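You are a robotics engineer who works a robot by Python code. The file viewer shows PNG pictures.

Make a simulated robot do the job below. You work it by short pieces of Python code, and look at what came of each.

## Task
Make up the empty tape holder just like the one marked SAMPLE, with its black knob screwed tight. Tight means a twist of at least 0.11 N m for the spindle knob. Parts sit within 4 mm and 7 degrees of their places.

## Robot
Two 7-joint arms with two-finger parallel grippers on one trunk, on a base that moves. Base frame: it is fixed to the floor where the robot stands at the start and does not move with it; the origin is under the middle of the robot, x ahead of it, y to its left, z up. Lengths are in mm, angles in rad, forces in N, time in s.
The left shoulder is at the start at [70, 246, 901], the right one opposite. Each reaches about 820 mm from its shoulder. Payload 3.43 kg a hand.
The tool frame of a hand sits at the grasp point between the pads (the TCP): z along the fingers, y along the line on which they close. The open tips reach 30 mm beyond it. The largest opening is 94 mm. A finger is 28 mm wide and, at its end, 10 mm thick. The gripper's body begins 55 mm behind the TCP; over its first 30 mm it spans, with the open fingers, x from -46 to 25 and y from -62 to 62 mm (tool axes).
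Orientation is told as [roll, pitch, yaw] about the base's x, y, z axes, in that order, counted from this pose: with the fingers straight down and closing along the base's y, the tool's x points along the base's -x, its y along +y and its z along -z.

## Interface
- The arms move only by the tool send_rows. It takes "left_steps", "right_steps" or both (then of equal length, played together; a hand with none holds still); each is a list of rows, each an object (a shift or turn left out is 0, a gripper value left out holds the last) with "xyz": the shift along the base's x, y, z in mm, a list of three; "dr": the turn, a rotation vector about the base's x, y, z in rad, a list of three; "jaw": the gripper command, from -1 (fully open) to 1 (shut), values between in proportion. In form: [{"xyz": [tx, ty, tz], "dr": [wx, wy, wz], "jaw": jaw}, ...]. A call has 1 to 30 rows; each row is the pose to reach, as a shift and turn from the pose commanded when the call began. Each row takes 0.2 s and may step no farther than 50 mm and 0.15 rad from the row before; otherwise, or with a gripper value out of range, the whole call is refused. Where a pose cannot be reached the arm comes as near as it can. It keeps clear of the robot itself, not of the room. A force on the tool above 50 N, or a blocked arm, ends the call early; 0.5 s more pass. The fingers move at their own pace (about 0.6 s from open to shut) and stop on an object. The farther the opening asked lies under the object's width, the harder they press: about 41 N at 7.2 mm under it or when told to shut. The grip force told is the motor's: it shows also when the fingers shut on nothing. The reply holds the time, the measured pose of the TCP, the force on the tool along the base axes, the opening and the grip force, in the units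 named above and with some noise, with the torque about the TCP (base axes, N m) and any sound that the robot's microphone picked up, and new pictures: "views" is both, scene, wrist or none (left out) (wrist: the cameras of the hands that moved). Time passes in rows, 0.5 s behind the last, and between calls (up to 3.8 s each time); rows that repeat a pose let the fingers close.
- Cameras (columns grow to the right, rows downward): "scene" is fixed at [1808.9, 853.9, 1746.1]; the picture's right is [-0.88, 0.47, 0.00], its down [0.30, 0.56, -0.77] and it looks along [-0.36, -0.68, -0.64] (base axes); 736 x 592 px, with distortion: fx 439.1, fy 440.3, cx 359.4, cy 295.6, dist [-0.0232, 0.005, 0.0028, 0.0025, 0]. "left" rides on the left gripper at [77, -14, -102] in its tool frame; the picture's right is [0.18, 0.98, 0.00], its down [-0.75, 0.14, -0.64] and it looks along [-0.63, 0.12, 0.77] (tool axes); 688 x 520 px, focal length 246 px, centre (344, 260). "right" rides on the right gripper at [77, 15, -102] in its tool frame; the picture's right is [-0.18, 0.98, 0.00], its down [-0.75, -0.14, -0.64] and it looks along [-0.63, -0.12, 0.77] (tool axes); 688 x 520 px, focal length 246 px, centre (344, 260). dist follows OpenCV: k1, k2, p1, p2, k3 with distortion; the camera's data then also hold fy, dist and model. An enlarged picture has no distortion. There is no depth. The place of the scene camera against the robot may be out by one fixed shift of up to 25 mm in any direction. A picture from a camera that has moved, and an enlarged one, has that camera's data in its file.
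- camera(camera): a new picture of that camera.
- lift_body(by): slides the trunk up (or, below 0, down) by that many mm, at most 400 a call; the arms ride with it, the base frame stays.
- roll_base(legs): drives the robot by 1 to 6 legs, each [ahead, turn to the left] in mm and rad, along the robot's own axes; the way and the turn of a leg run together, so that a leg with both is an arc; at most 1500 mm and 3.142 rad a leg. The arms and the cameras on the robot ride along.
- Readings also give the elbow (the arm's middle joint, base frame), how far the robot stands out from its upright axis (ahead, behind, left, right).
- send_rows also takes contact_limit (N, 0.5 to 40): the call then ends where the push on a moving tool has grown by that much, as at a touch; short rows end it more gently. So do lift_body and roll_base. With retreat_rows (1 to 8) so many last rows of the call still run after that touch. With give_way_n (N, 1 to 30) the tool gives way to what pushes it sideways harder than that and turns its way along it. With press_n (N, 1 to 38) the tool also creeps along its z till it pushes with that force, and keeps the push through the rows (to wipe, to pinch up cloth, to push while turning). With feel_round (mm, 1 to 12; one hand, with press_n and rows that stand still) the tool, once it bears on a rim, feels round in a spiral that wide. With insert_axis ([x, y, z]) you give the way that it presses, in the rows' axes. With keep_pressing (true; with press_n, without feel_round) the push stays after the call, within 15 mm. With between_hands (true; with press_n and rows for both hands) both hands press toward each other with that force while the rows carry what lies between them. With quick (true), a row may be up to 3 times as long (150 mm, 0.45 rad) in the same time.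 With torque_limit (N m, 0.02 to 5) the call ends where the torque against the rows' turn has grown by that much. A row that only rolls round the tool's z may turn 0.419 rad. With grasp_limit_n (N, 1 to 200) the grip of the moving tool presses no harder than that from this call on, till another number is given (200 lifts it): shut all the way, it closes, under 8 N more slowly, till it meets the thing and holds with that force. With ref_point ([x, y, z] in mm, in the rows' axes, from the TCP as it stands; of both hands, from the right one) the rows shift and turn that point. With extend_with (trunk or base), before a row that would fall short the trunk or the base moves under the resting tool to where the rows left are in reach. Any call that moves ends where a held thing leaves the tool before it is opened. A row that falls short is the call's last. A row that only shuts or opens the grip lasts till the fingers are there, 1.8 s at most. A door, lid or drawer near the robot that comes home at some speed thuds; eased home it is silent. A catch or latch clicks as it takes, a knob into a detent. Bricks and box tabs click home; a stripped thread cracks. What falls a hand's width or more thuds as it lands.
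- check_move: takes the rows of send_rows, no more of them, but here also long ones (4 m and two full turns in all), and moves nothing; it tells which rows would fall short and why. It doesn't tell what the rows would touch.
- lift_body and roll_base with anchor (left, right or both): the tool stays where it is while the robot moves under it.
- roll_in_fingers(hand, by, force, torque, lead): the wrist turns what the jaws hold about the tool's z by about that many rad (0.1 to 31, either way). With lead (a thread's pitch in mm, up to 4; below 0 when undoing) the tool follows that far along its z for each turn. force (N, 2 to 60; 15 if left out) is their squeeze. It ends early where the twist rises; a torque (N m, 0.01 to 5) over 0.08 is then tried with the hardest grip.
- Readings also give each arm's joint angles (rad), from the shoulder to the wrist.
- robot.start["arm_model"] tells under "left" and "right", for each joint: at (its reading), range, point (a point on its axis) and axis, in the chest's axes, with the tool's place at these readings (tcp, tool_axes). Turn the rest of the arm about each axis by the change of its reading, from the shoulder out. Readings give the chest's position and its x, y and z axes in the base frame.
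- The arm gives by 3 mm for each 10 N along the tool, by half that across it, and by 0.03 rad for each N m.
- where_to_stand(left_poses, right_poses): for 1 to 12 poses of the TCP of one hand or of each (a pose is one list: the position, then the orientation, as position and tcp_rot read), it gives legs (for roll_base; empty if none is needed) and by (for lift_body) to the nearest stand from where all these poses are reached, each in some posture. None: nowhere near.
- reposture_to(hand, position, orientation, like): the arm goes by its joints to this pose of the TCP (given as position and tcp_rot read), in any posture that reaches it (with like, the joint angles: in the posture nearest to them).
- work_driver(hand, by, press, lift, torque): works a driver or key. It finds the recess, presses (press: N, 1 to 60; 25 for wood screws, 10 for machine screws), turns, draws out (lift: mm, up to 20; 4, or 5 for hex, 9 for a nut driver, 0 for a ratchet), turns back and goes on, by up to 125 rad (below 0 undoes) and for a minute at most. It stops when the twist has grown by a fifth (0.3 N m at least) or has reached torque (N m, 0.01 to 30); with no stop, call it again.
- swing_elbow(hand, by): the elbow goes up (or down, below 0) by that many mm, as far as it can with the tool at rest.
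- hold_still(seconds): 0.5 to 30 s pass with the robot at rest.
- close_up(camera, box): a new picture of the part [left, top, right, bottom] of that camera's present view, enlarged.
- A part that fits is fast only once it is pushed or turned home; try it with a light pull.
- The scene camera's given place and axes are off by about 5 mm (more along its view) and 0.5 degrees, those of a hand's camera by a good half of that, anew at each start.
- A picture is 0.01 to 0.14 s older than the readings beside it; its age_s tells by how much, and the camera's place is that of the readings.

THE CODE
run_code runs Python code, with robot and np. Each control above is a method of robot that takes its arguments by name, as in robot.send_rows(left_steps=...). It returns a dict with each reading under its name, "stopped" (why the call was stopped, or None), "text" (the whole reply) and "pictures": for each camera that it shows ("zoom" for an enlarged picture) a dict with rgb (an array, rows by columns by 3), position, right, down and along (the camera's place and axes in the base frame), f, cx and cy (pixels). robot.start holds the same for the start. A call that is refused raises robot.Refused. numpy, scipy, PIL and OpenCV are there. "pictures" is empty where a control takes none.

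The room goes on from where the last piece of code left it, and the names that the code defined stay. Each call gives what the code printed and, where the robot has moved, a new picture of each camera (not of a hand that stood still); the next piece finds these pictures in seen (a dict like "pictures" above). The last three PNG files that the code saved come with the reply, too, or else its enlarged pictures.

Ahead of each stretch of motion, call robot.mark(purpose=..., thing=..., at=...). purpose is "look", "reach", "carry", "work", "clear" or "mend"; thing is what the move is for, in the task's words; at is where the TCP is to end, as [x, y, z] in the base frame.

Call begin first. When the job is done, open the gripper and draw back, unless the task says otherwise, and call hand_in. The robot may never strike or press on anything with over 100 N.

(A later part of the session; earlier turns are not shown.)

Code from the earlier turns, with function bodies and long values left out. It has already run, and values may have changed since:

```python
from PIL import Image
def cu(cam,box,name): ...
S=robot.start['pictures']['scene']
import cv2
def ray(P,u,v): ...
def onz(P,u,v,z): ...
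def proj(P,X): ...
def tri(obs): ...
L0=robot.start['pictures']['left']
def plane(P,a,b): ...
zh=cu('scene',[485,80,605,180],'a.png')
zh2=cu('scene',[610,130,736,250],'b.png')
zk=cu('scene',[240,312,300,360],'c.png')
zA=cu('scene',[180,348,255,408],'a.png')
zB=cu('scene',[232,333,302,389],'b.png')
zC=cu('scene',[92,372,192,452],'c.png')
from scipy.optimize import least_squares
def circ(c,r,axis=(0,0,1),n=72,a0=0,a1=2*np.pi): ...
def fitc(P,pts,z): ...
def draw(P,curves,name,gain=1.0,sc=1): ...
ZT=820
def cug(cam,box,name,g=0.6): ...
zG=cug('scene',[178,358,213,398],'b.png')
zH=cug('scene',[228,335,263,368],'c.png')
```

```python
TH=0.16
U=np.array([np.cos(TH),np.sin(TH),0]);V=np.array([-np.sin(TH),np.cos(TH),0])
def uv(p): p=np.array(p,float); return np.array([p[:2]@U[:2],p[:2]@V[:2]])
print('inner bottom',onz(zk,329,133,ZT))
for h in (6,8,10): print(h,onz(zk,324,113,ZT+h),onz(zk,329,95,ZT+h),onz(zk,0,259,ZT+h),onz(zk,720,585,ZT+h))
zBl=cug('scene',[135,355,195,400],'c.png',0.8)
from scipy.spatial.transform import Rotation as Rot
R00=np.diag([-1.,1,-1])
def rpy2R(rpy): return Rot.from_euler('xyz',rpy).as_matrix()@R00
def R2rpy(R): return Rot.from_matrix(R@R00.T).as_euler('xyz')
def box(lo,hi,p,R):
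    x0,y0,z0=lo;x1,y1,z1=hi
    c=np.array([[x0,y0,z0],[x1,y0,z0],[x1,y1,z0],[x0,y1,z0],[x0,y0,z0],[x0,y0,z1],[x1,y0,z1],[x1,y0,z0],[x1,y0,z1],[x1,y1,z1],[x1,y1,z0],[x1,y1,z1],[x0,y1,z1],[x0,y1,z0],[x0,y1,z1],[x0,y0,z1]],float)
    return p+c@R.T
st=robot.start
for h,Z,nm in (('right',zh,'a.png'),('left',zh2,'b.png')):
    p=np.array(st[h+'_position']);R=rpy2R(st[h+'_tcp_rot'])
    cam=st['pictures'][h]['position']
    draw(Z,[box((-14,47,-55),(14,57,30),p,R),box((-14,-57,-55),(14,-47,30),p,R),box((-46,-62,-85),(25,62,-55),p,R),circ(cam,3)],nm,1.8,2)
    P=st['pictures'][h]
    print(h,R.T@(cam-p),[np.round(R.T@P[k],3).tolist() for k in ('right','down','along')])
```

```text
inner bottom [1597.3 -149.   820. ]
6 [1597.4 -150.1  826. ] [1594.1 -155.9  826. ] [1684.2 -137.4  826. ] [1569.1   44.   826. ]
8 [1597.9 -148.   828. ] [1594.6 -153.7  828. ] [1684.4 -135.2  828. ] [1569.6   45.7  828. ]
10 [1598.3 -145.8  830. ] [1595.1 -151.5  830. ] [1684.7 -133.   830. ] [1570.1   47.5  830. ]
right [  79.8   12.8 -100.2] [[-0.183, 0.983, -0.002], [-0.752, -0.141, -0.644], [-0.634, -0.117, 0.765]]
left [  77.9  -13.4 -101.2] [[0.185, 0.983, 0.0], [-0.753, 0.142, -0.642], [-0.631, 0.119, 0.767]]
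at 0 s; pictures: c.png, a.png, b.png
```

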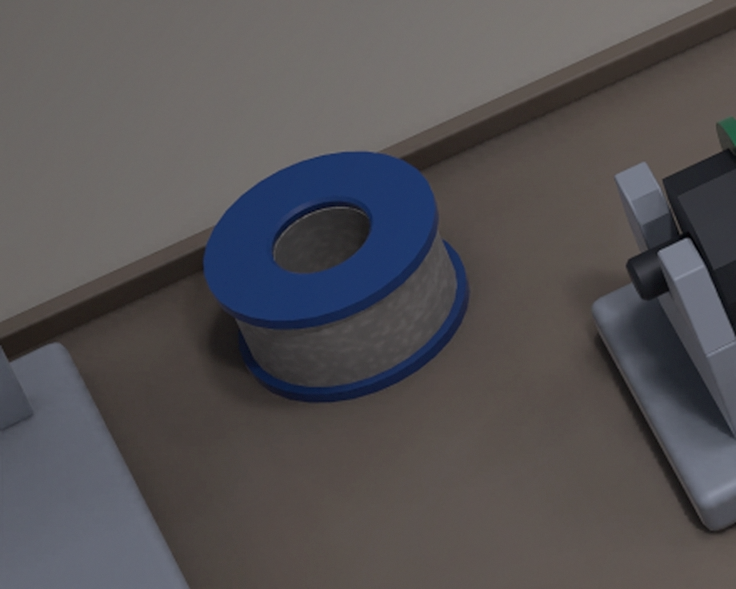

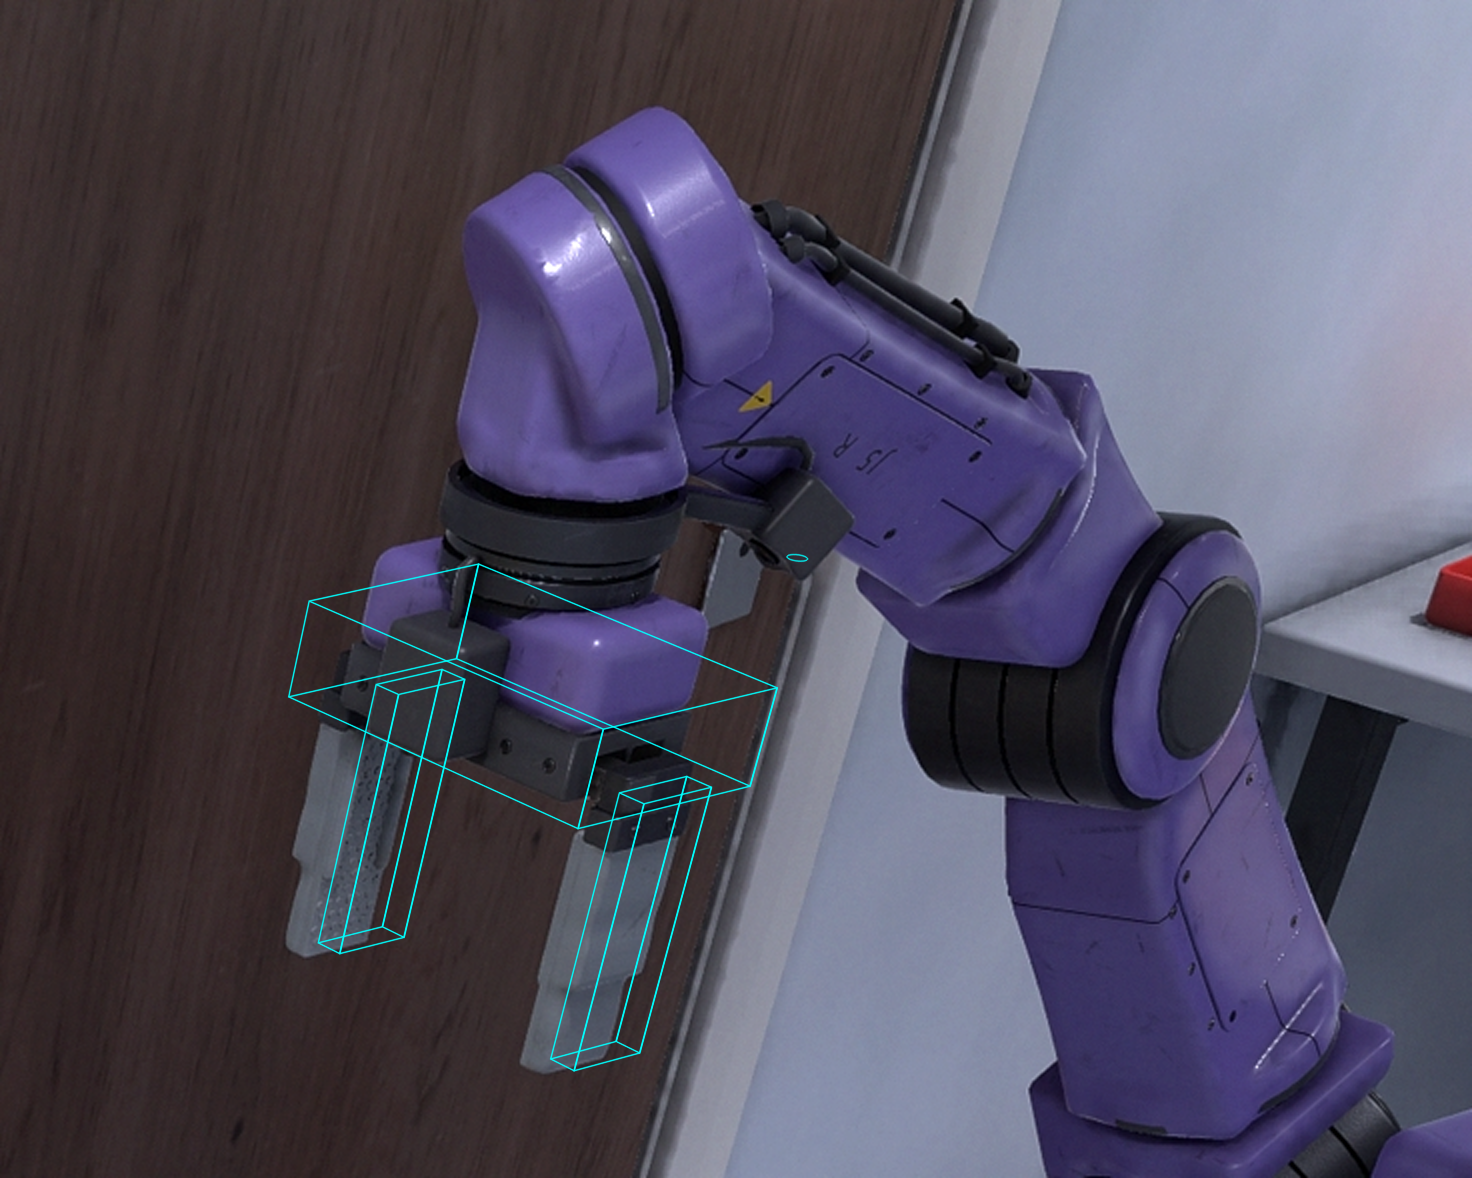

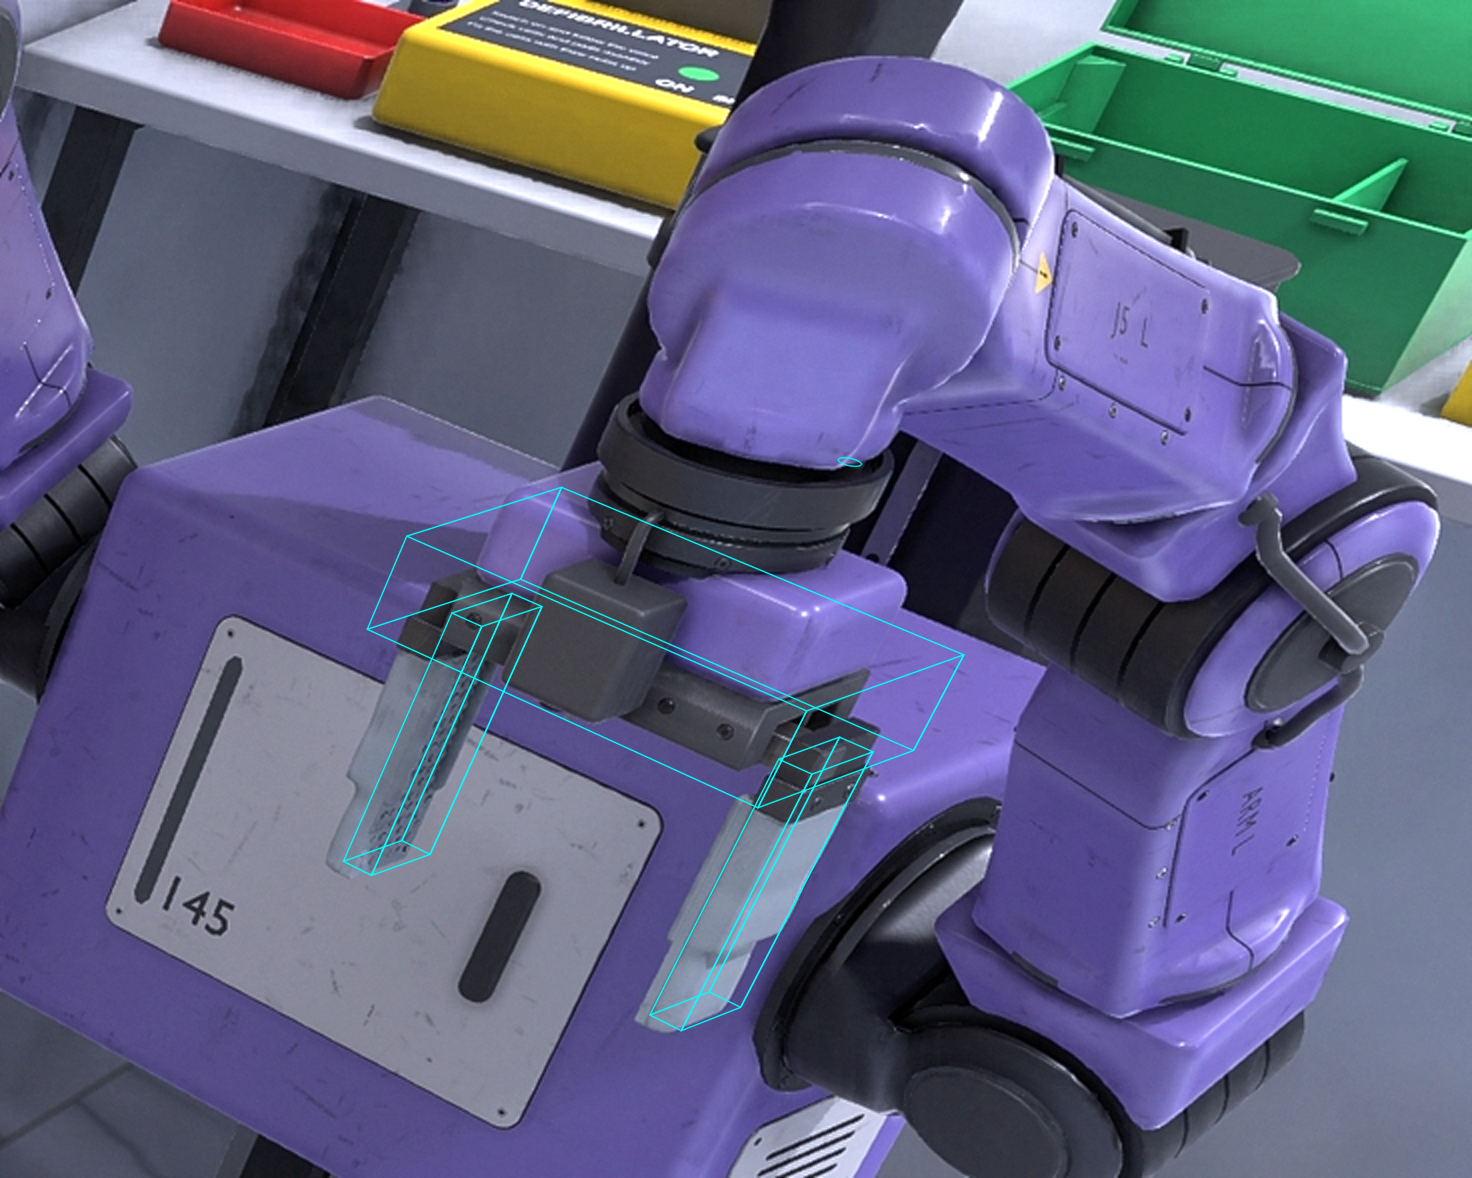

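```python
print('blue top',fitc(zBl,[(205,258),(240,200),(360,152),(437,205),(400,270),(280,320),(220,296)],ZT+28))
print('blue bot',fitc(zBl,[(245,365),(280,395),(320,402),(400,379),(450,338),(469,292)],ZT))
AM=robot.start['arm_model']
def fk(h,q):
    m=AM[h];R=np.eye(3);t=np.zeros(3);pts=[];axs=[]
    for i in range(7):
        p=np.array(m['point'][i]);a=np.array(m['axis'][i]);a=a/np.linalg.norm(a)
        pts.append(R@p+t);axs.append(R@a)
        Ri=Rot.from_rotvec(a*(q[i]-m['at'][i])).as_matrix()
        t=t+R@(p-Ri@p);R=R@Ri
    return R@np.array(m['tcp'])+t, R@np.array(m['tool_axes']).T, np.array(pts), np.array(axs)
def ik(h,p,Rt,q0,it=100):
    q=np.array(q0,float);rg=np.array(AM[h]['range']);lo=rg[:,0]+0.05;hi=rg[:,1]-0.05
    for k in range(it):
        P,R,pts,axs=fk(h,q)
        e=np.r_[(p-P)/300,Rot.from_matrix(Rt@R.T).as_rotvec()]
        if np.linalg.norm(e)<1e-3: break
        J=np.vstack([np.cross(axs,P-pts).T/300,axs.T])
        w=np.ones(7)
        for _ in range(3):
            Jw=J*w
            dq=w*(Jw.T@np.linalg.solve(Jw@Jw.T+0.003*np.eye(6),e))
            bad=((q+dq<lo)&(dq<0))|((q+dq>hi)&(dq>0))
            if not bad.any():break
            w[bad]*=0.1
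        s=np.abs(dq).max()
        if s>0.2:dq*=0.2/s
        q=np.clip(q+dq,lo,hi)
    return q,np.linalg.norm(e[:3])*300,np.linalg.norm(e[3:]),pts
def Rz(a): return Rot.from_rotvec([0,0,a]).as_matrix()
def toolR(head,alpha):
    # head: heading (base frame, rad) the fingers lean towards; camera on the far/top side
    hd=np.array([np.cos(head),np.sin(head),0]);up=np.array([0,0,1.])
    z=np.sin(alpha)*hd-np.cos(alpha)*up;x=np.cos(alpha)*hd+np.sin(alpha)*up
    return np.stack([x,np.cross(z,x),z],1)
from scipy.spatial.transform import Slerp
def simpath(h,stand,poses,q0=None,verbose=True):
    bx,by,hd,cz=stand;Rb=Rz(hd);tb=np.array([bx,by,cz])
    q=np.array(AM[h]['at'] if q0 is None else q0);P,R,_,_=fk(h,q);P=Rb@P+tb;R=Rb@R
    worst=0
    for name,p,Rt in poses:
        p=np.array(p,float);sl=Slerp([0,1],Rot.from_matrix([R,Rt]))
        for s in np.linspace(0,1,9)[1:]:
            q,ep,er,pts=ik(h,Rb.T@(P+(p-P)*s-tb),Rb.T@sl(s).as_matrix(),q)
        P,R=p,Rt;worst=max(worst,ep+100*er)
        if verbose: print(h,name,'err %.1f %.3f'%(ep,er),np.round(q,2).tolist(),'elbow',Rb@pts[3]+tb,'ext %.0f'%np.linalg.norm(pts[5]-pts[1]))
    return worst
D=np.radians
def W(u,v,z): return u*U+v*V+np.array([0,0,z])
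sp=np.array([1794.5,67,ZT])
def test(stand,hr=-50,hl=-85):
    hr=TH+D(hr);hl=TH+D(hl);hd=stand[2];Rb=Rz(hd);tb=np.array([stand[0],stand[1],stand[3]])
    up=np.array([0,0,1.])
    RP=[('mid',Rb@[500,-240,100]+tb,toolR(hd+sr*D(90),0)),('red',[1737,53,ZT+30],toolR(hr,D(33))),('sp top',sp+200*up,toolR(hr,D(33))),('sp bot',sp+50*up,toolR(hr,D(33))),
    ('yel',[1641,80,ZT+50],toolR(hr,D(33))),('green',[1626,-5,ZT+35],toolR(hr,D(33))),('knob',[1620,-115,ZT+38],toolR(TH,0)),('knob sp',sp+200*up,toolR(hr,0))]
    LP=[('mid',Rb@[500,240,100]+tb,toolR(hd+sl_*D(90),0)),('blue',[1918,-72,ZT+35],toolR(hl,D(33))),('sp top',sp+200*up,toolR(hl,D(33))),('sp bot',sp+60*up,toolR(hl,D(33))),('pre',sp+110*up+80*V,toolR(hl,D(90))),('hold',sp+90*up,toolR(hl,D(90))),('lift',sp+150*up,toolR(hl,D(90))),('cradle',[1992,13,ZT+50],toolR(D(-79.6),0))]
    simpath('right',stand,RP);simpath('left',stand,LP)
sr=-1;sl_=1
b=W(1400,250,0);print(b)
test((b[0],b[1],TH+D(-55),1100))
```

```text
blue top (array([1916.2,  -67.8,   23.8]), 0.75445273414471)
blue bot (array([1916.6,  -68.4,   24.1]), 0.15353738829458763)
[1342.3  469.9    0. ]
right mid err 0.0 0.000 [2.74, 0.49, 0.64, 1.39, 0.07, -2.05, -0.44] elbow [1214.3   74.8 1333.9] ext 519
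right red err 0.1 0.000 [1.97, 0.14, 0.85, 1.64, -1.61, -0.94, -1.3] elbow [1391.8   38.1 1195.7] ext 471
right sp top err 0.0 0.000 [2.14, 0.08, 1.08, 1.38, -1.12, -1.23, -1.61] elbow [1393.3   69.9 1244.8] ext 520
right sp bot err 0.0 0.000 [1.93, -0.01, 0.91, 1.38, -1.43, -0.98, -1.44] elbow [1426.    66.8 1184. ] ext 519
right yel err 0.0 0.000 [2.19, 0.3, 0.77, 2.08, -1.74, -0.97, -1.03] elbow [1336.6   28.8 1247.3] ext 369
right green err 0.2 0.000 [2.16, 0.46, 0.66, 1.99, -1.83, -0.83, -1.27] elbow [1296.8    0.4 1228.7] ext 391
right knob err 0.1 0.001 [1.58, 0.58, 1.41, 1.21, -0.99, -1.71, -2.95] elbow [1298.6  -30.5 1096.4] ext 547
right knob sp err 0.1 0.000 [1.85, -0.21, 1.33, 0.54, -0.49, -2.04, -1.82] elbow [1464.8  117.3 1169.9] ext 617
left mid err 0.0 0.000 [2.79, 0.43, 0.53, 1.39, 0.13, -2.0, -0.52] elbow [1724.7  581.2 1344.8] ext 519
left blue err 26.3 0.045 [1.38, -0.06, 1.82, 0.38, -1.57, -1.03, -2.95] elbow [1732.8  356.5 1052.4] ext 624
left sp top err 0.0 0.000 [1.52, 0.52, 1.85, 1.61, -1.43, -1.59, -2.12] elbow [1838.6  485.2 1096.2] ext 476
left sp bot err 0.0 0.000 [1.29, 0.55, 1.75, 1.62, -1.75, -1.32, -2.18] elbow [1834.3  496.7 1032.2] ext 473
left pre err 16.1 0.125 [0.3, 0.73, 2.52, 2.1, -2.81, -0.46, -2.46] elbow [1759.6  651.1  889.7] ext 363
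left hold err 6.8 0.075 [0.36, 0.42, 2.52, 1.8, -2.81, -0.35, -2.74] elbow [1724.   577.9  855. ] ext 435
left lift err 4.6 0.047 [0.45, 0.45, 2.52, 1.92, -2.81, -0.55, -2.56] elbow [1742.   568.5  868.2] ext 408
left cradle err 66.9 0.133 [1.45, -0.03, 2.07, 0.24, -1.57, -1.72, -2.95] elbow [1744.   360.8 1079.3] ext 627
at 0 s; pictures: none, as the robot has not moved
```

```python
def onx(P,u,v,x):
    o,d=ray(P,u,v); return o+d*(x-o[0])/d[0]
for x in (60,100,140,180): print(x,onx(S,586,227.5,x),onx(S,657,264,x),'col',onx(S,591,303,x),onx(S,621,330,x))
# rail edge in the tool frame
Pl=dict(L0);p=np.array(st['left_position']);R=rpy2R(st['left_tcp_rot'])
Pl.update(position=np.array([77,-14,-102.]),right=R.T@L0['right'],down=R.T@L0['down'],along=R.T@L0['along'])
print('rail',onz(Pl,190,293,-55),onz(Pl,510,329,-55),'tips',onz(Pl,265,189,30),onz(Pl,265,227,30),onz(Pl,429,218,30),onz(Pl,412,252,30))
up=np.array([0,0,1.])
def test(stand,al=75):
    hd=stand[2];Rb=Rz(hd);tb=np.array([stand[0],stand[1],stand[3]])
    H=lambda a:TH+D(a)
    A=D(32)
    RP=[('knob',[1620,-115,ZT+38],toolR(H(135),0)),('knob sp',sp+180*up,toolR(H(135),0))]
    LP=[('mid',Rb@[450,200,50]+tb,toolR(hd+D(90),0)),('red',[1737,53,ZT+30],toolR(H(-55),A)),('sp top',sp+200*up,toolR(H(-60),A)),('sp bot',sp+50*up,toolR(H(-60),A)),
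    ('blue',[1918,-72,ZT+35],toolR(H(-75),A)),('sp top',sp+200*up,toolR(H(-60),A)),('yel',[1641,80,ZT+50],toolR(H(-80),A)),('green',[1626,-5,ZT+35],toolR(H(-90),A)),('sp top',sp+170*up,toolR(H(-60),A)),
    ('hold',sp+90*up,toolR(H(-65),D(al))),('lift',sp+150*up,toolR(H(-65),D(al))),('cradle',[1992,13,ZT+50],toolR(D(-79.6),D(al-90)))]
    simpath('right',stand,RP);simpath('left',stand,LP)
for u_,v_,h_,cz in [(1470,170,-65,1150),(1440,210,-62,1120)]:
    b=W(u_,v_,0);print(b)
    test((b[0],b[1],TH+D(h_),cz),85)
```

```text
60 [  60.  -203.   697.9] [ 60.  144.3 712.2] col [ 60.  -40.2 362.7] [ 60. 139. 335.]
100 [ 100.  -178.8  721.9] [100.  160.6 735.8] col [100.  -19.7 394.3] [100.  155.3 367.3]
140 [ 140.  -154.7  745.9] [140.  176.8 759.5] col [140.    0.7 425.9] [140.  171.7 399.5]
180 [ 180.  -130.5  769.9] [180.  193.  783.1] col [180.   21.2 457.6] [180.  188.  431.8]
rail [ 18.5 -46.9 -55. ] [ 19.6  51.6 -55. ] tips [ 11.4 -46.9  30. ] [-14.2 -47.4  30. ] [10.9 51.2 30. ] [-16.1  50.5  30. ]
[1424.1  402.     0. ]
right knob err 0.1 0.000 [2.18, -0.08, 0.25, 1.53, -0.06, -0.79, 0.27] elbow [1427.2   13.9 1290.8] ext 493
right knob sp err 0.2 0.000 [2.27, -0.35, 0.76, 1.17, -0.03, -1.35, 0.96] elbow [1479.6   93.2 1303.9] ext 554
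left mid err 0.0 0.000 [2.88, 0.51, 0.58, 1.73, -0.01, -1.78, -0.43] elbow [1823.1  477.2 1395.7] ext 452
left red err 0.2 0.001 [2.17, -0.02, 0.61, 2.02, -1.75, -0.92, -0.56] elbow [1789.8  260.6 1292.9] ext 383
left sp top err 0.0 0.000 [2.61, 0.37, 0.65, 2.17, -1.31, -0.91, -1.25] elbow [1829.2  399.4 1377.1] ext 345
left sp bot err 0.0 0.000 [2.23, 0.2, 0.53, 2.1, -1.9, -0.84, -0.75] elbow [1839.5  306.4 1304.9] ext 363
left blue err 0.2 0.000 [1.93, 0.22, 0.53, 1.35, -1.36, -0.46, -2.02] elbow [1863.2  281.5 1226.4] ext 525
left sp top err 0.0 0.000 [2.74, 0.19, 0.53, 2.17, -1.22, -0.69, -1.34] elbow [1777.5  392.1 1403.8] ext 345
left yel err 0.0 0.000 [2.37, -0.21, 0.7, 2.21, -2.0, -0.72, -0.52] elbow [1720.7  264.  1334.7] ext 335
left green err 0.0 0.000 [2.27, -0.32, 0.63, 1.89, -1.98, -0.47, -0.86] elbow [1701.   238.7 1305.4] ext 415
left sp top err 0.0 0.000 [2.75, -0.0, 0.44, 2.18, -1.28, -0.46, -1.29] elbow [1732.   362.4 1407.1] ext 343
left hold err 0.0 0.001 [2.09, -0.33, 0.3, 2.18, -2.04, -2.0, 0.62] elbow [1722.2  219.1 1260.7] ext 343
left lift err 0.2 0.000 [2.33, -0.27, 0.38, 2.32, -2.09, -1.88, 0.52] elbow [1718.3  251.7 1319.7] ext 307
left cradle err 0.1 0.000 [1.78, -0.29, -0.65, 0.85, -2.81, 1.41, -1.07] elbow [1769.8  212.4 1184.3] ext 593
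[1388.2  436.7    0. ]
right knob err 0.1 0.000 [2.15, -0.04, 0.24, 1.36, 0.02, -0.96, 0.29] elbow [1404.6   38.6 1254.9] ext 524
right knob sp err 0.0 0.000 [2.17, -0.35, 0.71, 0.9, 0.04, -1.56, 0.97] elbow [1468.2  118.3 1250.3] ext 588
left mid err 0.0 0.000 [2.88, 0.51, 0.58, 1.73, -0.01, -1.78, -0.43] elbow [1782.7  532.7 1365.7] ext 452
left red err 0.1 0.000 [2.15, 0.04, 0.67, 1.87, -1.62, -0.9, -0.87] elbow [1776.4  322.9 1259.5] ext 421
left sp top err 0.0 0.000 [2.48, 0.4, 0.77, 1.94, -1.19, -1.02, -1.47] elbow [1813.1  437.8 1323.6] ext 403
left sp bot err 0.0 0.000 [2.19, 0.25, 0.62, 1.92, -1.7, -0.82, -1.1] elbow [1819.2  367.9 1266.3] ext 408
left blue err 0.2 0.000 [1.72, 0.23, 0.88, 0.99, -1.18, -0.73, -2.37] elbow [1833.8  327.  1145.3] ext 577
left sp top err 0.0 0.000 [2.52, 0.36, 0.72, 1.94, -1.17, -0.96, -1.5] elbow [1802.   436.2 1332.7] ext 403
left yel err 0.0 0.000 [2.26, 0.02, 0.77, 2.09, -1.82, -0.78, -0.97] elbow [1757.9  331.5 1287.7] ext 366
left green err 0.0 0.000 [2.11, -0.1, 0.77, 1.74, -1.69, -0.62, -1.41] elbow [1743.1  296.4 1249. ] ext 448
left sp top err 0.0 0.000 [2.51, 0.29, 0.65, 1.95, -1.24, -0.85, -1.45] elbow [1791.4  420.5 1333.5] ext 400
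left hold err 0.0 0.000 [2.04, 0.09, 0.47, 2.09, -2.44, -1.85, 0.13] elbow [1800.7  322.6 1227.1] ext 367
left lift err 0.1 0.000 [2.24, 0.14, 0.5, 2.19, -2.41, -1.73, 0.04] elbow [1793.7  351.7 1278.4] ext 340
left cradle err 18.2 0.035 [1.57, -0.17, -0.93, 0.29, -2.77, 1.73, -1.06] elbow [1801.   299.7 1083.4] ext 626
at 0 s; pictures: none, as the robot has not moved
```

```python
def drive(legs,x=0,y=0,h=0.003,n=20):
    out=[]
    for s,a in legs:
        for i in range(n):
            x+=s/n*np.cos(h+a/n/2);y+=s/n*np.sin(h+a/n/2);h+=a/n;out.append((x,y,h))
    return np.array(out)
goal=W(1440,205,0);gh=TH+D(-61)
def legs_(p,a=0.85,s1=150): return [[s1,a],[p[0],0],[p[1],gh-a-0.003]]
for a in (0.8,0.9,1.0):
    f=least_squares(lambda p:drive(legs_(p,a))[-1,:2]-goal[:2],[600,800]);L=legs_(f.x,a);T=drive(L)
    Tu=np.array([uv(t) for t in T])
    hand=[uv(t[:2]+(Rz(t[2])@[591,310,0])[:2]) for t in T];hand=np.array(hand)
    handr=np.array([uv(t[:2]+(Rz(t[2])@[591,-310,0])[:2]) for t in T])
    print(a,np.round(L,3).tolist(),'leg',np.linalg.norm(Tu-[688,-137],axis=1).min(),'corner',np.linalg.norm(Tu-[654,-79],axis=1).min(),'bin',np.linalg.norm(Tu-[1812,920],axis=1).min(),'vmax',Tu[:,1].max(),'hand',hand.max(0),handr.min(0))
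stand=(goal[0],goal[1],gh,1150)
hd=gh;Rb=Rz(hd);tb=np.array([stand[0],stand[1],stand[3]]);H=lambda a:TH+D(a);A=D(32)
RP=[('mid',Rb@[500,-100,50]+tb,toolR(hd-D(90),0)),('red',[1737,53,ZT+30],toolR(H(-52),A)),('sp top',sp+200*up,toolR(H(-52),A)),('sp bot',sp+50*up,toolR(H(-52),A)),('yel',[1641,80,ZT+50],toolR(H(-52),A)),('green',[1626,-5,ZT+35],toolR(H(-60),A)),('knob',[1620,-115,ZT+38],toolR(H(-180),0)),('knob sp',sp+180*up,toolR(H(-180),0))]
LP=[('mid',Rb@[500,240,50]+tb,toolR(hd+D(90),0)),('blue',[1918,-72,ZT+35],toolR(H(-75),A)),('sp top',sp+200*up,toolR(H(-65),A)),('sp bot',sp+70*up,toolR(H(-65),A)),('hold',sp+90*up,toolR(H(-65),D(72))),('lift',sp+150*up,toolR(H(-65),D(72))),('cradle',[1992,13,ZT+50],toolR(D(100.4),D(-18)))]
simpath('right',stand,RP);simpath('left',stand,LP)
```

```text
0.8 [[150.0, 0.8], [580.764, 0.0], [965.143, -1.708]] leg 465.52022605195083 corner 398.5507232080174 bin 749.5924365884792 vmax 495.81395967131084 hand [2001.7  986.4] [ 558.2 -462.2]
0.9 [[150.0, 0.9], [470.125, 0.0], [1112.515, -1.808]] leg 503.2562852904149 corner 437.61214940559057 bin 747.1893447655208 vmax 522.0585358750564 hand [1999.3 1004.7] [ 560.1 -462.2]
1.0 [[150.0, 1.0], [367.742, 0.0], [1246.66, -1.908]] leg 535.9314285121588 corner 471.95585108584885 bin 745.561622305668 vmax 541.7293408166942 hand [1997.7 1018.6] [ 561.9 -462.2]
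right mid err 0.0 0.000 [2.66, 0.21, 0.7, 1.41, 0.1, -1.78, -0.38] elbow [1299.3   78.7 1394.5] ext 514
right red err 0.0 0.000 [2.1, -0.21, 0.64, 1.7, -1.66, -0.67, -1.03] elbow [1456.1   73.9 1271.1] ext 459
right sp top err 0.0 0.000 [2.29, -0.11, 0.92, 1.53, -1.06, -0.98, -1.51] elbow [1422.    81.6 1325. ] ext 491
right sp bot err 0.0 0.000 [2.06, -0.3, 0.69, 1.46, -1.39, -0.73, -1.28] elbow [1475.2   92.7 1256.2] ext 504
right yel err 0.0 0.000 [2.32, -0.13, 0.63, 2.12, -1.93, -0.71, -0.64] elbow [1421.2   81.9 1326.1] ext 358
right green err 0.2 0.000 [2.25, -0.03, 0.47, 2.03, -1.98, -0.63, -0.68] elbow [1405.6   49.8 1312.1] ext 382
right knob err 0.0 0.000 [2.03, 0.17, 0.47, 1.37, -0.42, -0.98, -0.24] elbow [1376.4   -9.8 1253.7] ext 521
right knob sp err 0.1 0.000 [2.14, -0.32, 0.73, 0.98, -0.06, -1.46, 0.19] elbow [1471.8  104.1 1275.6] ext 579
left mid err 0.0 0.000 [2.78, 0.46, 0.5, 1.53, 0.0, -1.81, -0.58] elbow [1789.6  508.5 1389.8] ext 493
left blue err 0.1 0.000 [1.64, 0.2, 0.91, 0.94, -1.24, -0.7, -2.37] elbow [1831.4  323.2 1153.2] ext 583
left sp top err 0.0 0.000 [2.42, 0.4, 0.75, 1.97, -1.32, -0.92, -1.51] elbow [1821.8  432.7 1342.4] ext 396
left sp bot err 0.0 0.000 [2.15, 0.28, 0.64, 1.92, -1.78, -0.78, -1.17] elbow [1830.1  372.3 1285.6] ext 407
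left hold err 0.0 0.000 [1.93, 0.32, 0.63, 2.09, -2.55, -1.58, -0.25] elbow [1851.   361.6 1227.1] ext 368
left lift err 0.1 0.000 [2.11, 0.38, 0.67, 2.19, -2.46, -1.51, -0.35] elbow [1849.7  388.  1271.1] ext 342
left cradle err 0.3 0.000 [1.51, 0.46, 1.34, 0.9, -1.1, -1.2, 0.26] elbow [1874.8  380.4 1126.2] ext 588
at 0 s; pictures: none, as the robot has not moved
```

```python
a=0.9
f=least_squares(lambda p:drive(legs_(p,a))[-1,:2]-goal[:2],[600,800]);L=[[float(x) for x in l] for l in legs_(f.x,a)]
robot.mark(purpose="reach",thing="tape holder parts on the tray",at=(Rb@[535,-241,209]+tb).tolist())
r=robot.lift_body(by=250);print(r['stopped'],r['chest position'])
r=robot.roll_base(legs=L);print(r['text'])
last=r
```

```text
None [0.4, 0.6, 1149.5]
clock: 15.0
left_position: [1938.7, 244.3, 1360.9]
left_tcp_rot: [0.0, 0.0, -0.851]
left_wrist_force: [-0.1, -0.1, 0.3]
left_ft_torque: [0.0, -0.02, -0.01]
left_finger_gap: 94.1
left_grasp_force: 0.0
left_joint angles: [2.642, 0.066, 0.15, 0.672, 0.93, -2.609, 1.115]
left_elbow: [1752.4, 473.8, 1390.4]
right_position: [1571.2, -83.7, 1361.1]
right_tcp_rot: [-0.001, -0.002, -0.852]
right_wrist_force: [0.0, -0.4, -0.3]
right_ft_torque: [-0.03, 0.0, -0.01]
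right_finger_gap: 94.1
right_grasp_force: 0.1
right_joint angles: [2.608, 0.073, 0.232, 0.628, 0.911, -2.653, 1.19]
right_elbow: [1365.0, 122.9, 1385.7]
trunk travel left (down, up): [-731.0, 109.0]
robot x, y, heading: [1400.9, 476.0, -0.853]
stands out: [591.0, 272.0, 315.0, 318.0]
chest position: [1401.4, 476.1, 1151.3]
chest axes: [[0.6582, -0.7528, 0.0002], [0.7528, 0.6582, -0.0001], [0.0, 0.0002, 1.0]]
cut short: leg 3
at 15 s; pictures: scene, right, left
```

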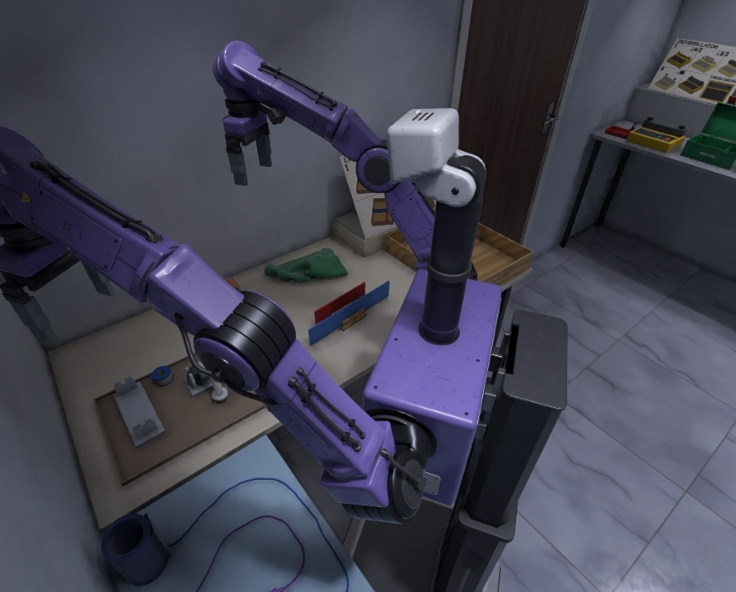

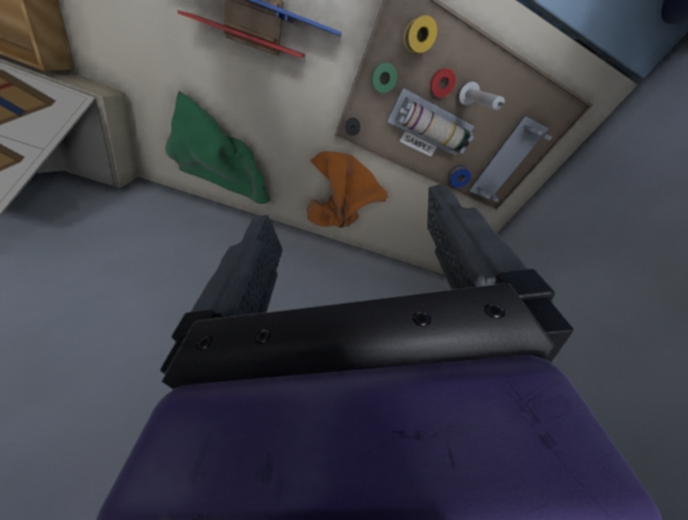

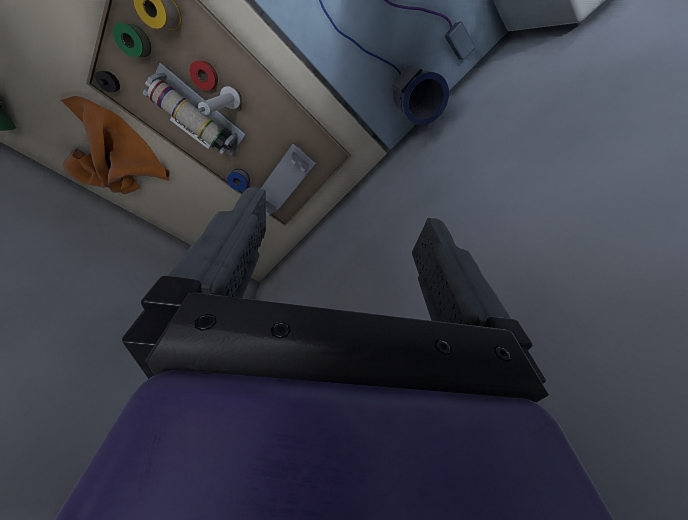

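```python
print(last['stopped'],[k for k in last.keys()])
print({k:last[k] for k in last if k not in robot.start})
print(uv(last['robot x, y, heading']),goal,gh)
S1,R1,L1=seen['scene'],seen['right'],seen['left']
z=cug('scene',[240,380,540,592],'a.png',0.5)
zR1=cug('right',[330,0,600,215],'b.png',0.9)
zL1=cug('left',[70,0,360,230],'c.png',0.8)
```

```text
None ['stopped', 'text', 'clock', 'left_position', 'left_tcp_rot', 'left_wrist_force', 'left_ft_torque', 'left_finger_gap', 'left_grasp_force', 'left_joint angles', 'left_elbow', 'right_position', 'right_tcp_rot', 'right_wrist_force', 'right_ft_torque', 'right_finger_gap', 'right_grasp_force', 'right_joint angles', 'right_elbow', 'trunk travel left (down, up)', 'robot x, y, heading', 'stands out', 'chest position', 'chest axes', 'cut short', 'pictures']
{'cut short': 'leg 3'}
[1458.8  246.7] [1388.9  431.8    0. ] -0.9046508437165409
at 15 s; pictures: a.png, b.png, c.png
```

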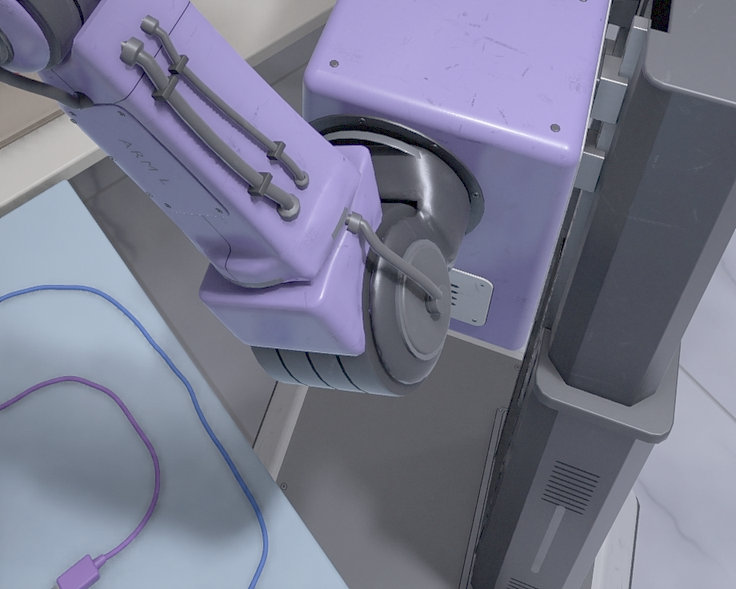

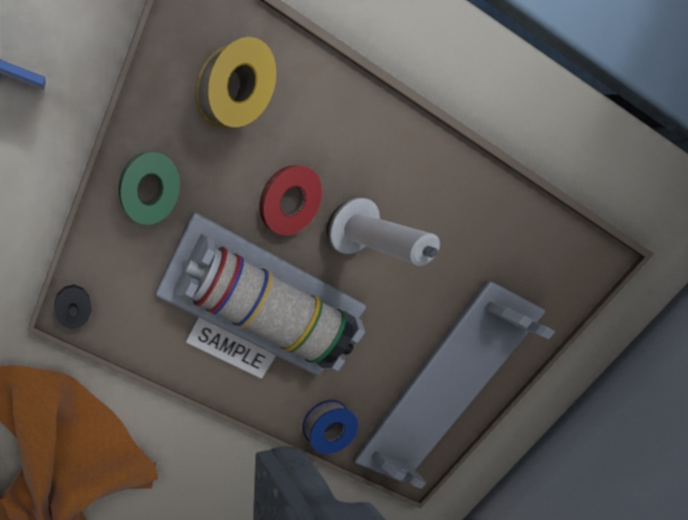

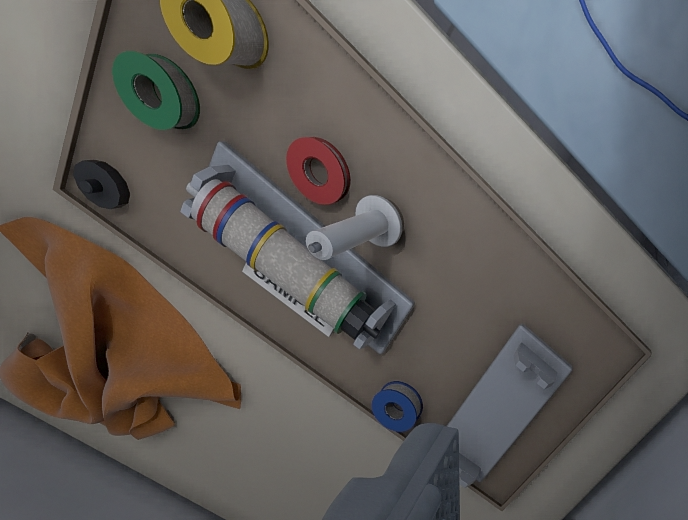

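```python
pts={'yel':((241,83),(197,19),(zB,469,352)),'green':((149,189),(146,91),(zB,427,182)),'red':((292,200),(315,171),(zA,594,334)),'blue':((334,431),(395,411),(zBl,322,237)),'stud':((431,251),(311,249),(zA,272,84)),'tray3':((652,254),(651,353),None),'tray2':((29,329),(54,188),(zk,329,95))}
for n,(a,b,c) in pts.items():
    X,e=tri([(zR1,*a),(zL1,*b)])
    print(n,X,np.round(e,1), (onz(*c,X[2])-X) if c else '')
stand=(1401,476,-0.853,1150)
hd=stand[2];Rb=Rz(hd);tb=np.array([stand[0],stand[1],stand[3]])
simpath('right',stand,RP);simpath('left',stand,LP)
```

```text
yel [1633.3   73.9  880.7] [1.7 1.7] [ 9.4 12.5  0. ]
green [1616.8   -9.2  856.9] [1.5 1.5] [10.9 13.4  0. ]
red [1727.3   46.2  843.5] [1.2 1.2] [ 9.9 13.5  0. ]
blue [1905.8  -75.6  853.5] [0.5 0.5] [ 9.7 14.3  0. ]
stud [1785.    58.6  984.6] [0.2 0.2] [ 9.9 14.3  0. ]
tray3 [2040.5  184.6  830.7] [1.3 1.3] 
tray2 [1585.5 -155.   838.3] [1.5 1.5] [11.5 12.6  0. ]
right mid err 0.0 0.000 [2.65, 0.32, 0.64, 1.4, 0.04, -1.82, -0.42] elbow [1306.    97.8 1386.7] ext 516
right red err 0.0 0.000 [2.05, 0.02, 0.64, 1.75, -1.77, -0.73, -1.08] elbow [1446.6   66.4 1261.7] ext 447
right sp top err 0.0 0.000 [2.27, 0.06, 0.88, 1.61, -1.14, -0.97, -1.54] elbow [1420.    89.6 1323.5] ext 477
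right sp bot err 0.0 0.000 [2.03, -0.11, 0.68, 1.54, -1.51, -0.74, -1.28] elbow [1474.5   93.4 1255.6] ext 491
right yel err 0.0 0.000 [2.24, 0.14, 0.57, 2.17, -2.01, -0.79, -0.75] elbow [1402.    63.6 1310.9] ext 347
right green err 0.2 0.000 [2.2, 0.23, 0.44, 2.04, -2.03, -0.7, -0.83] elbow [1381.4   40.6 1297.1] ext 379
right knob err 0.0 0.000 [1.99, 0.33, 0.49, 1.32, -0.49, -1.05, -0.27] elbow [1373.8    8.3 1240.1] ext 530
right knob sp err 0.1 0.000 [2.13, -0.15, 0.73, 1.06, -0.15, -1.44, 0.16] elbow [1474.7  113.3 1281.6] ext 569
left mid err 0.0 0.000 [2.64, 0.27, 0.56, 1.32, 0.1, -1.82, -0.61] elbow [1783.   506.4 1386.3] ext 530
left blue err 3.0 0.004 [1.4, -0.22, 1.0, 0.19, -0.92, -0.88, -2.78] elbow [1745.2  324.3 1088.1] ext 627
left sp top err 0.0 0.000 [1.8, 0.46, 1.4, 1.74, -1.47, -1.5, -1.46] elbow [1884.2  451.4 1208.3] ext 449
left sp bot err 0.0 0.000 [1.59, 0.42, 1.28, 1.7, -1.8, -1.31, -1.4] elbow [1883.2  437.6 1146.6] ext 458
left hold err 0.0 0.000 [1.46, 0.46, 1.15, 1.89, -2.73, -1.52, -0.78] elbow [1887.7  452.  1108.1] ext 415
left lift err 0.1 0.000 [1.56, 0.51, 1.23, 1.98, -2.59, -1.55, -0.86] elbow [1895.5  461.5 1137.2] ext 393
left cradle err 2.1 0.004 [1.35, -0.04, 2.15, 0.19, -1.69, -1.38, 0.02] elbow [1793.8  347.5 1104.1] ext 627
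at 15 s; pictures: none, as the robot has not moved
```

```python
robot.mark(purpose="reach",thing="tape holder parts on the tray",at=[1547,-137,1361])
r=robot.roll_base(legs=[[45,-0.11]]);print(r['text']);last=r
```

```text
clock: 16.9
left_position: [1937.2, 146.5, 1359.3]
left_tcp_rot: [0.001, 0.001, -0.965]
left_wrist_force: [-0.2, -0.7, 0.2]
left_ft_torque: [-0.02, -0.01, -0.01]
left_finger_gap: 94.1
left_grasp_force: 0.1
left_joint angles: [2.642, 0.066, 0.15, 0.672, 0.929, -2.608, 1.115]
left_elbow: [1775.8, 395.8, 1391.7]
right_position: [1534.3, -138.2, 1359.0]
right_tcp_rot: [0.0, 0.0, -0.966]
right_wrist_force: [0.4, -0.4, 0.6]
right_ft_torque: [0.01, -0.01, 0.01]
right_finger_gap: 94.1
right_grasp_force: 0.0
right_joint angles: [2.609, 0.073, 0.232, 0.63, 0.909, -2.651, 1.19]
right_elbow: [1351.8, 91.6, 1384.2]
trunk travel left (down, up): [-731.0, 109.0]
robot x, y, heading: [1429.3, 440.9, -0.962]
stands out: [592.0, 272.0, 314.0, 319.0]
chest position: [1429.4, 440.5, 1152.0]
chest axes: [[0.5689, -0.8224, -0.001], [0.8224, 0.5689, 0.0005], [0.0001, -0.0011, 1.0]]
at 17 s; pictures: scene, right, left
```

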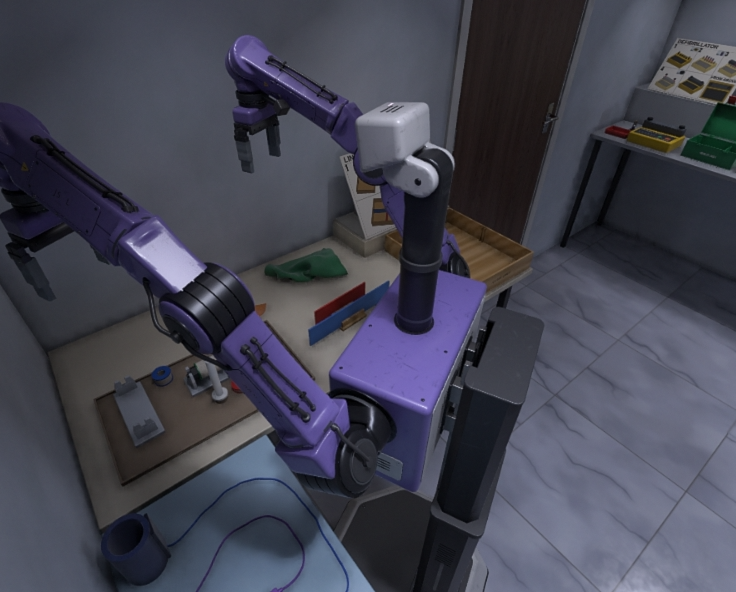

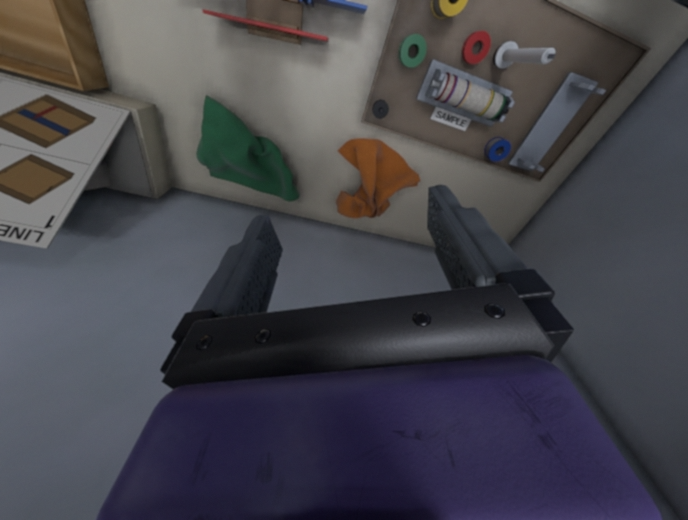

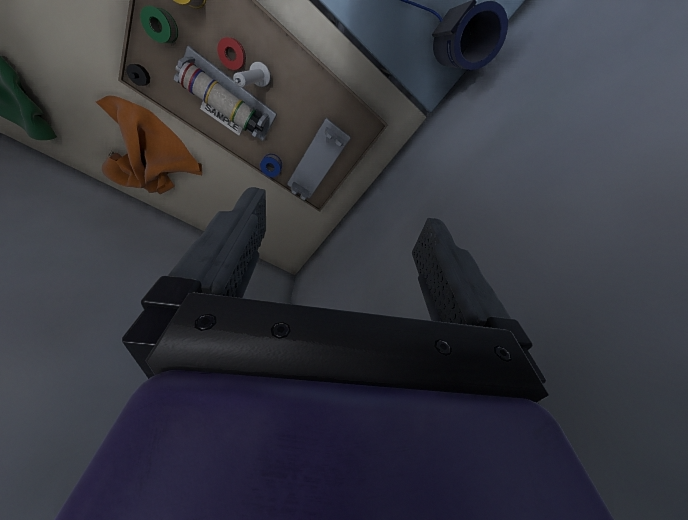

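```python
zR2=cug('right',[360,0,660,200],'a.png',0.9)
zL2=cug('left',[110,0,400,220],'b.png',0.8)
zL2c=cug('left',[255,110,385,208],'c.png',0.7)
r=robot.camera(camera='left');print(r['text'])
Q=[robot.camera(camera='left')['pictures']['left'] for i in range(6)]
for q in Q: print(q['position'],np.round(q['along'],4).tolist(),np.round(q['right'],4).tolist())
```

```text
taken
[1881.5  201.5 1460.9] [0.4563, -0.4503, -0.7674] [0.7035, 0.7107, 0.0013]
[1881.5  201.5 1460.9] [0.4563, -0.4503, -0.7674] [0.7035, 0.7107, 0.0013]
[1881.5  201.5 1460.9] [0.4563, -0.4503, -0.7674] [0.7035, 0.7107, 0.0013]
[1881.5  201.5 1460.9] [0.4563, -0.4503, -0.7674] [0.7035, 0.7107, 0.0013]
[1881.5  201.5 1460.9] [0.4563, -0.4503, -0.7674] [0.7035, 0.7107, 0.0013]
[1881.5  201.5 1460.9] [0.4563, -0.4503, -0.7674] [0.7035, 0.7107, 0.0013]
at 17 s; pictures: a.png, b.png, c.png
```

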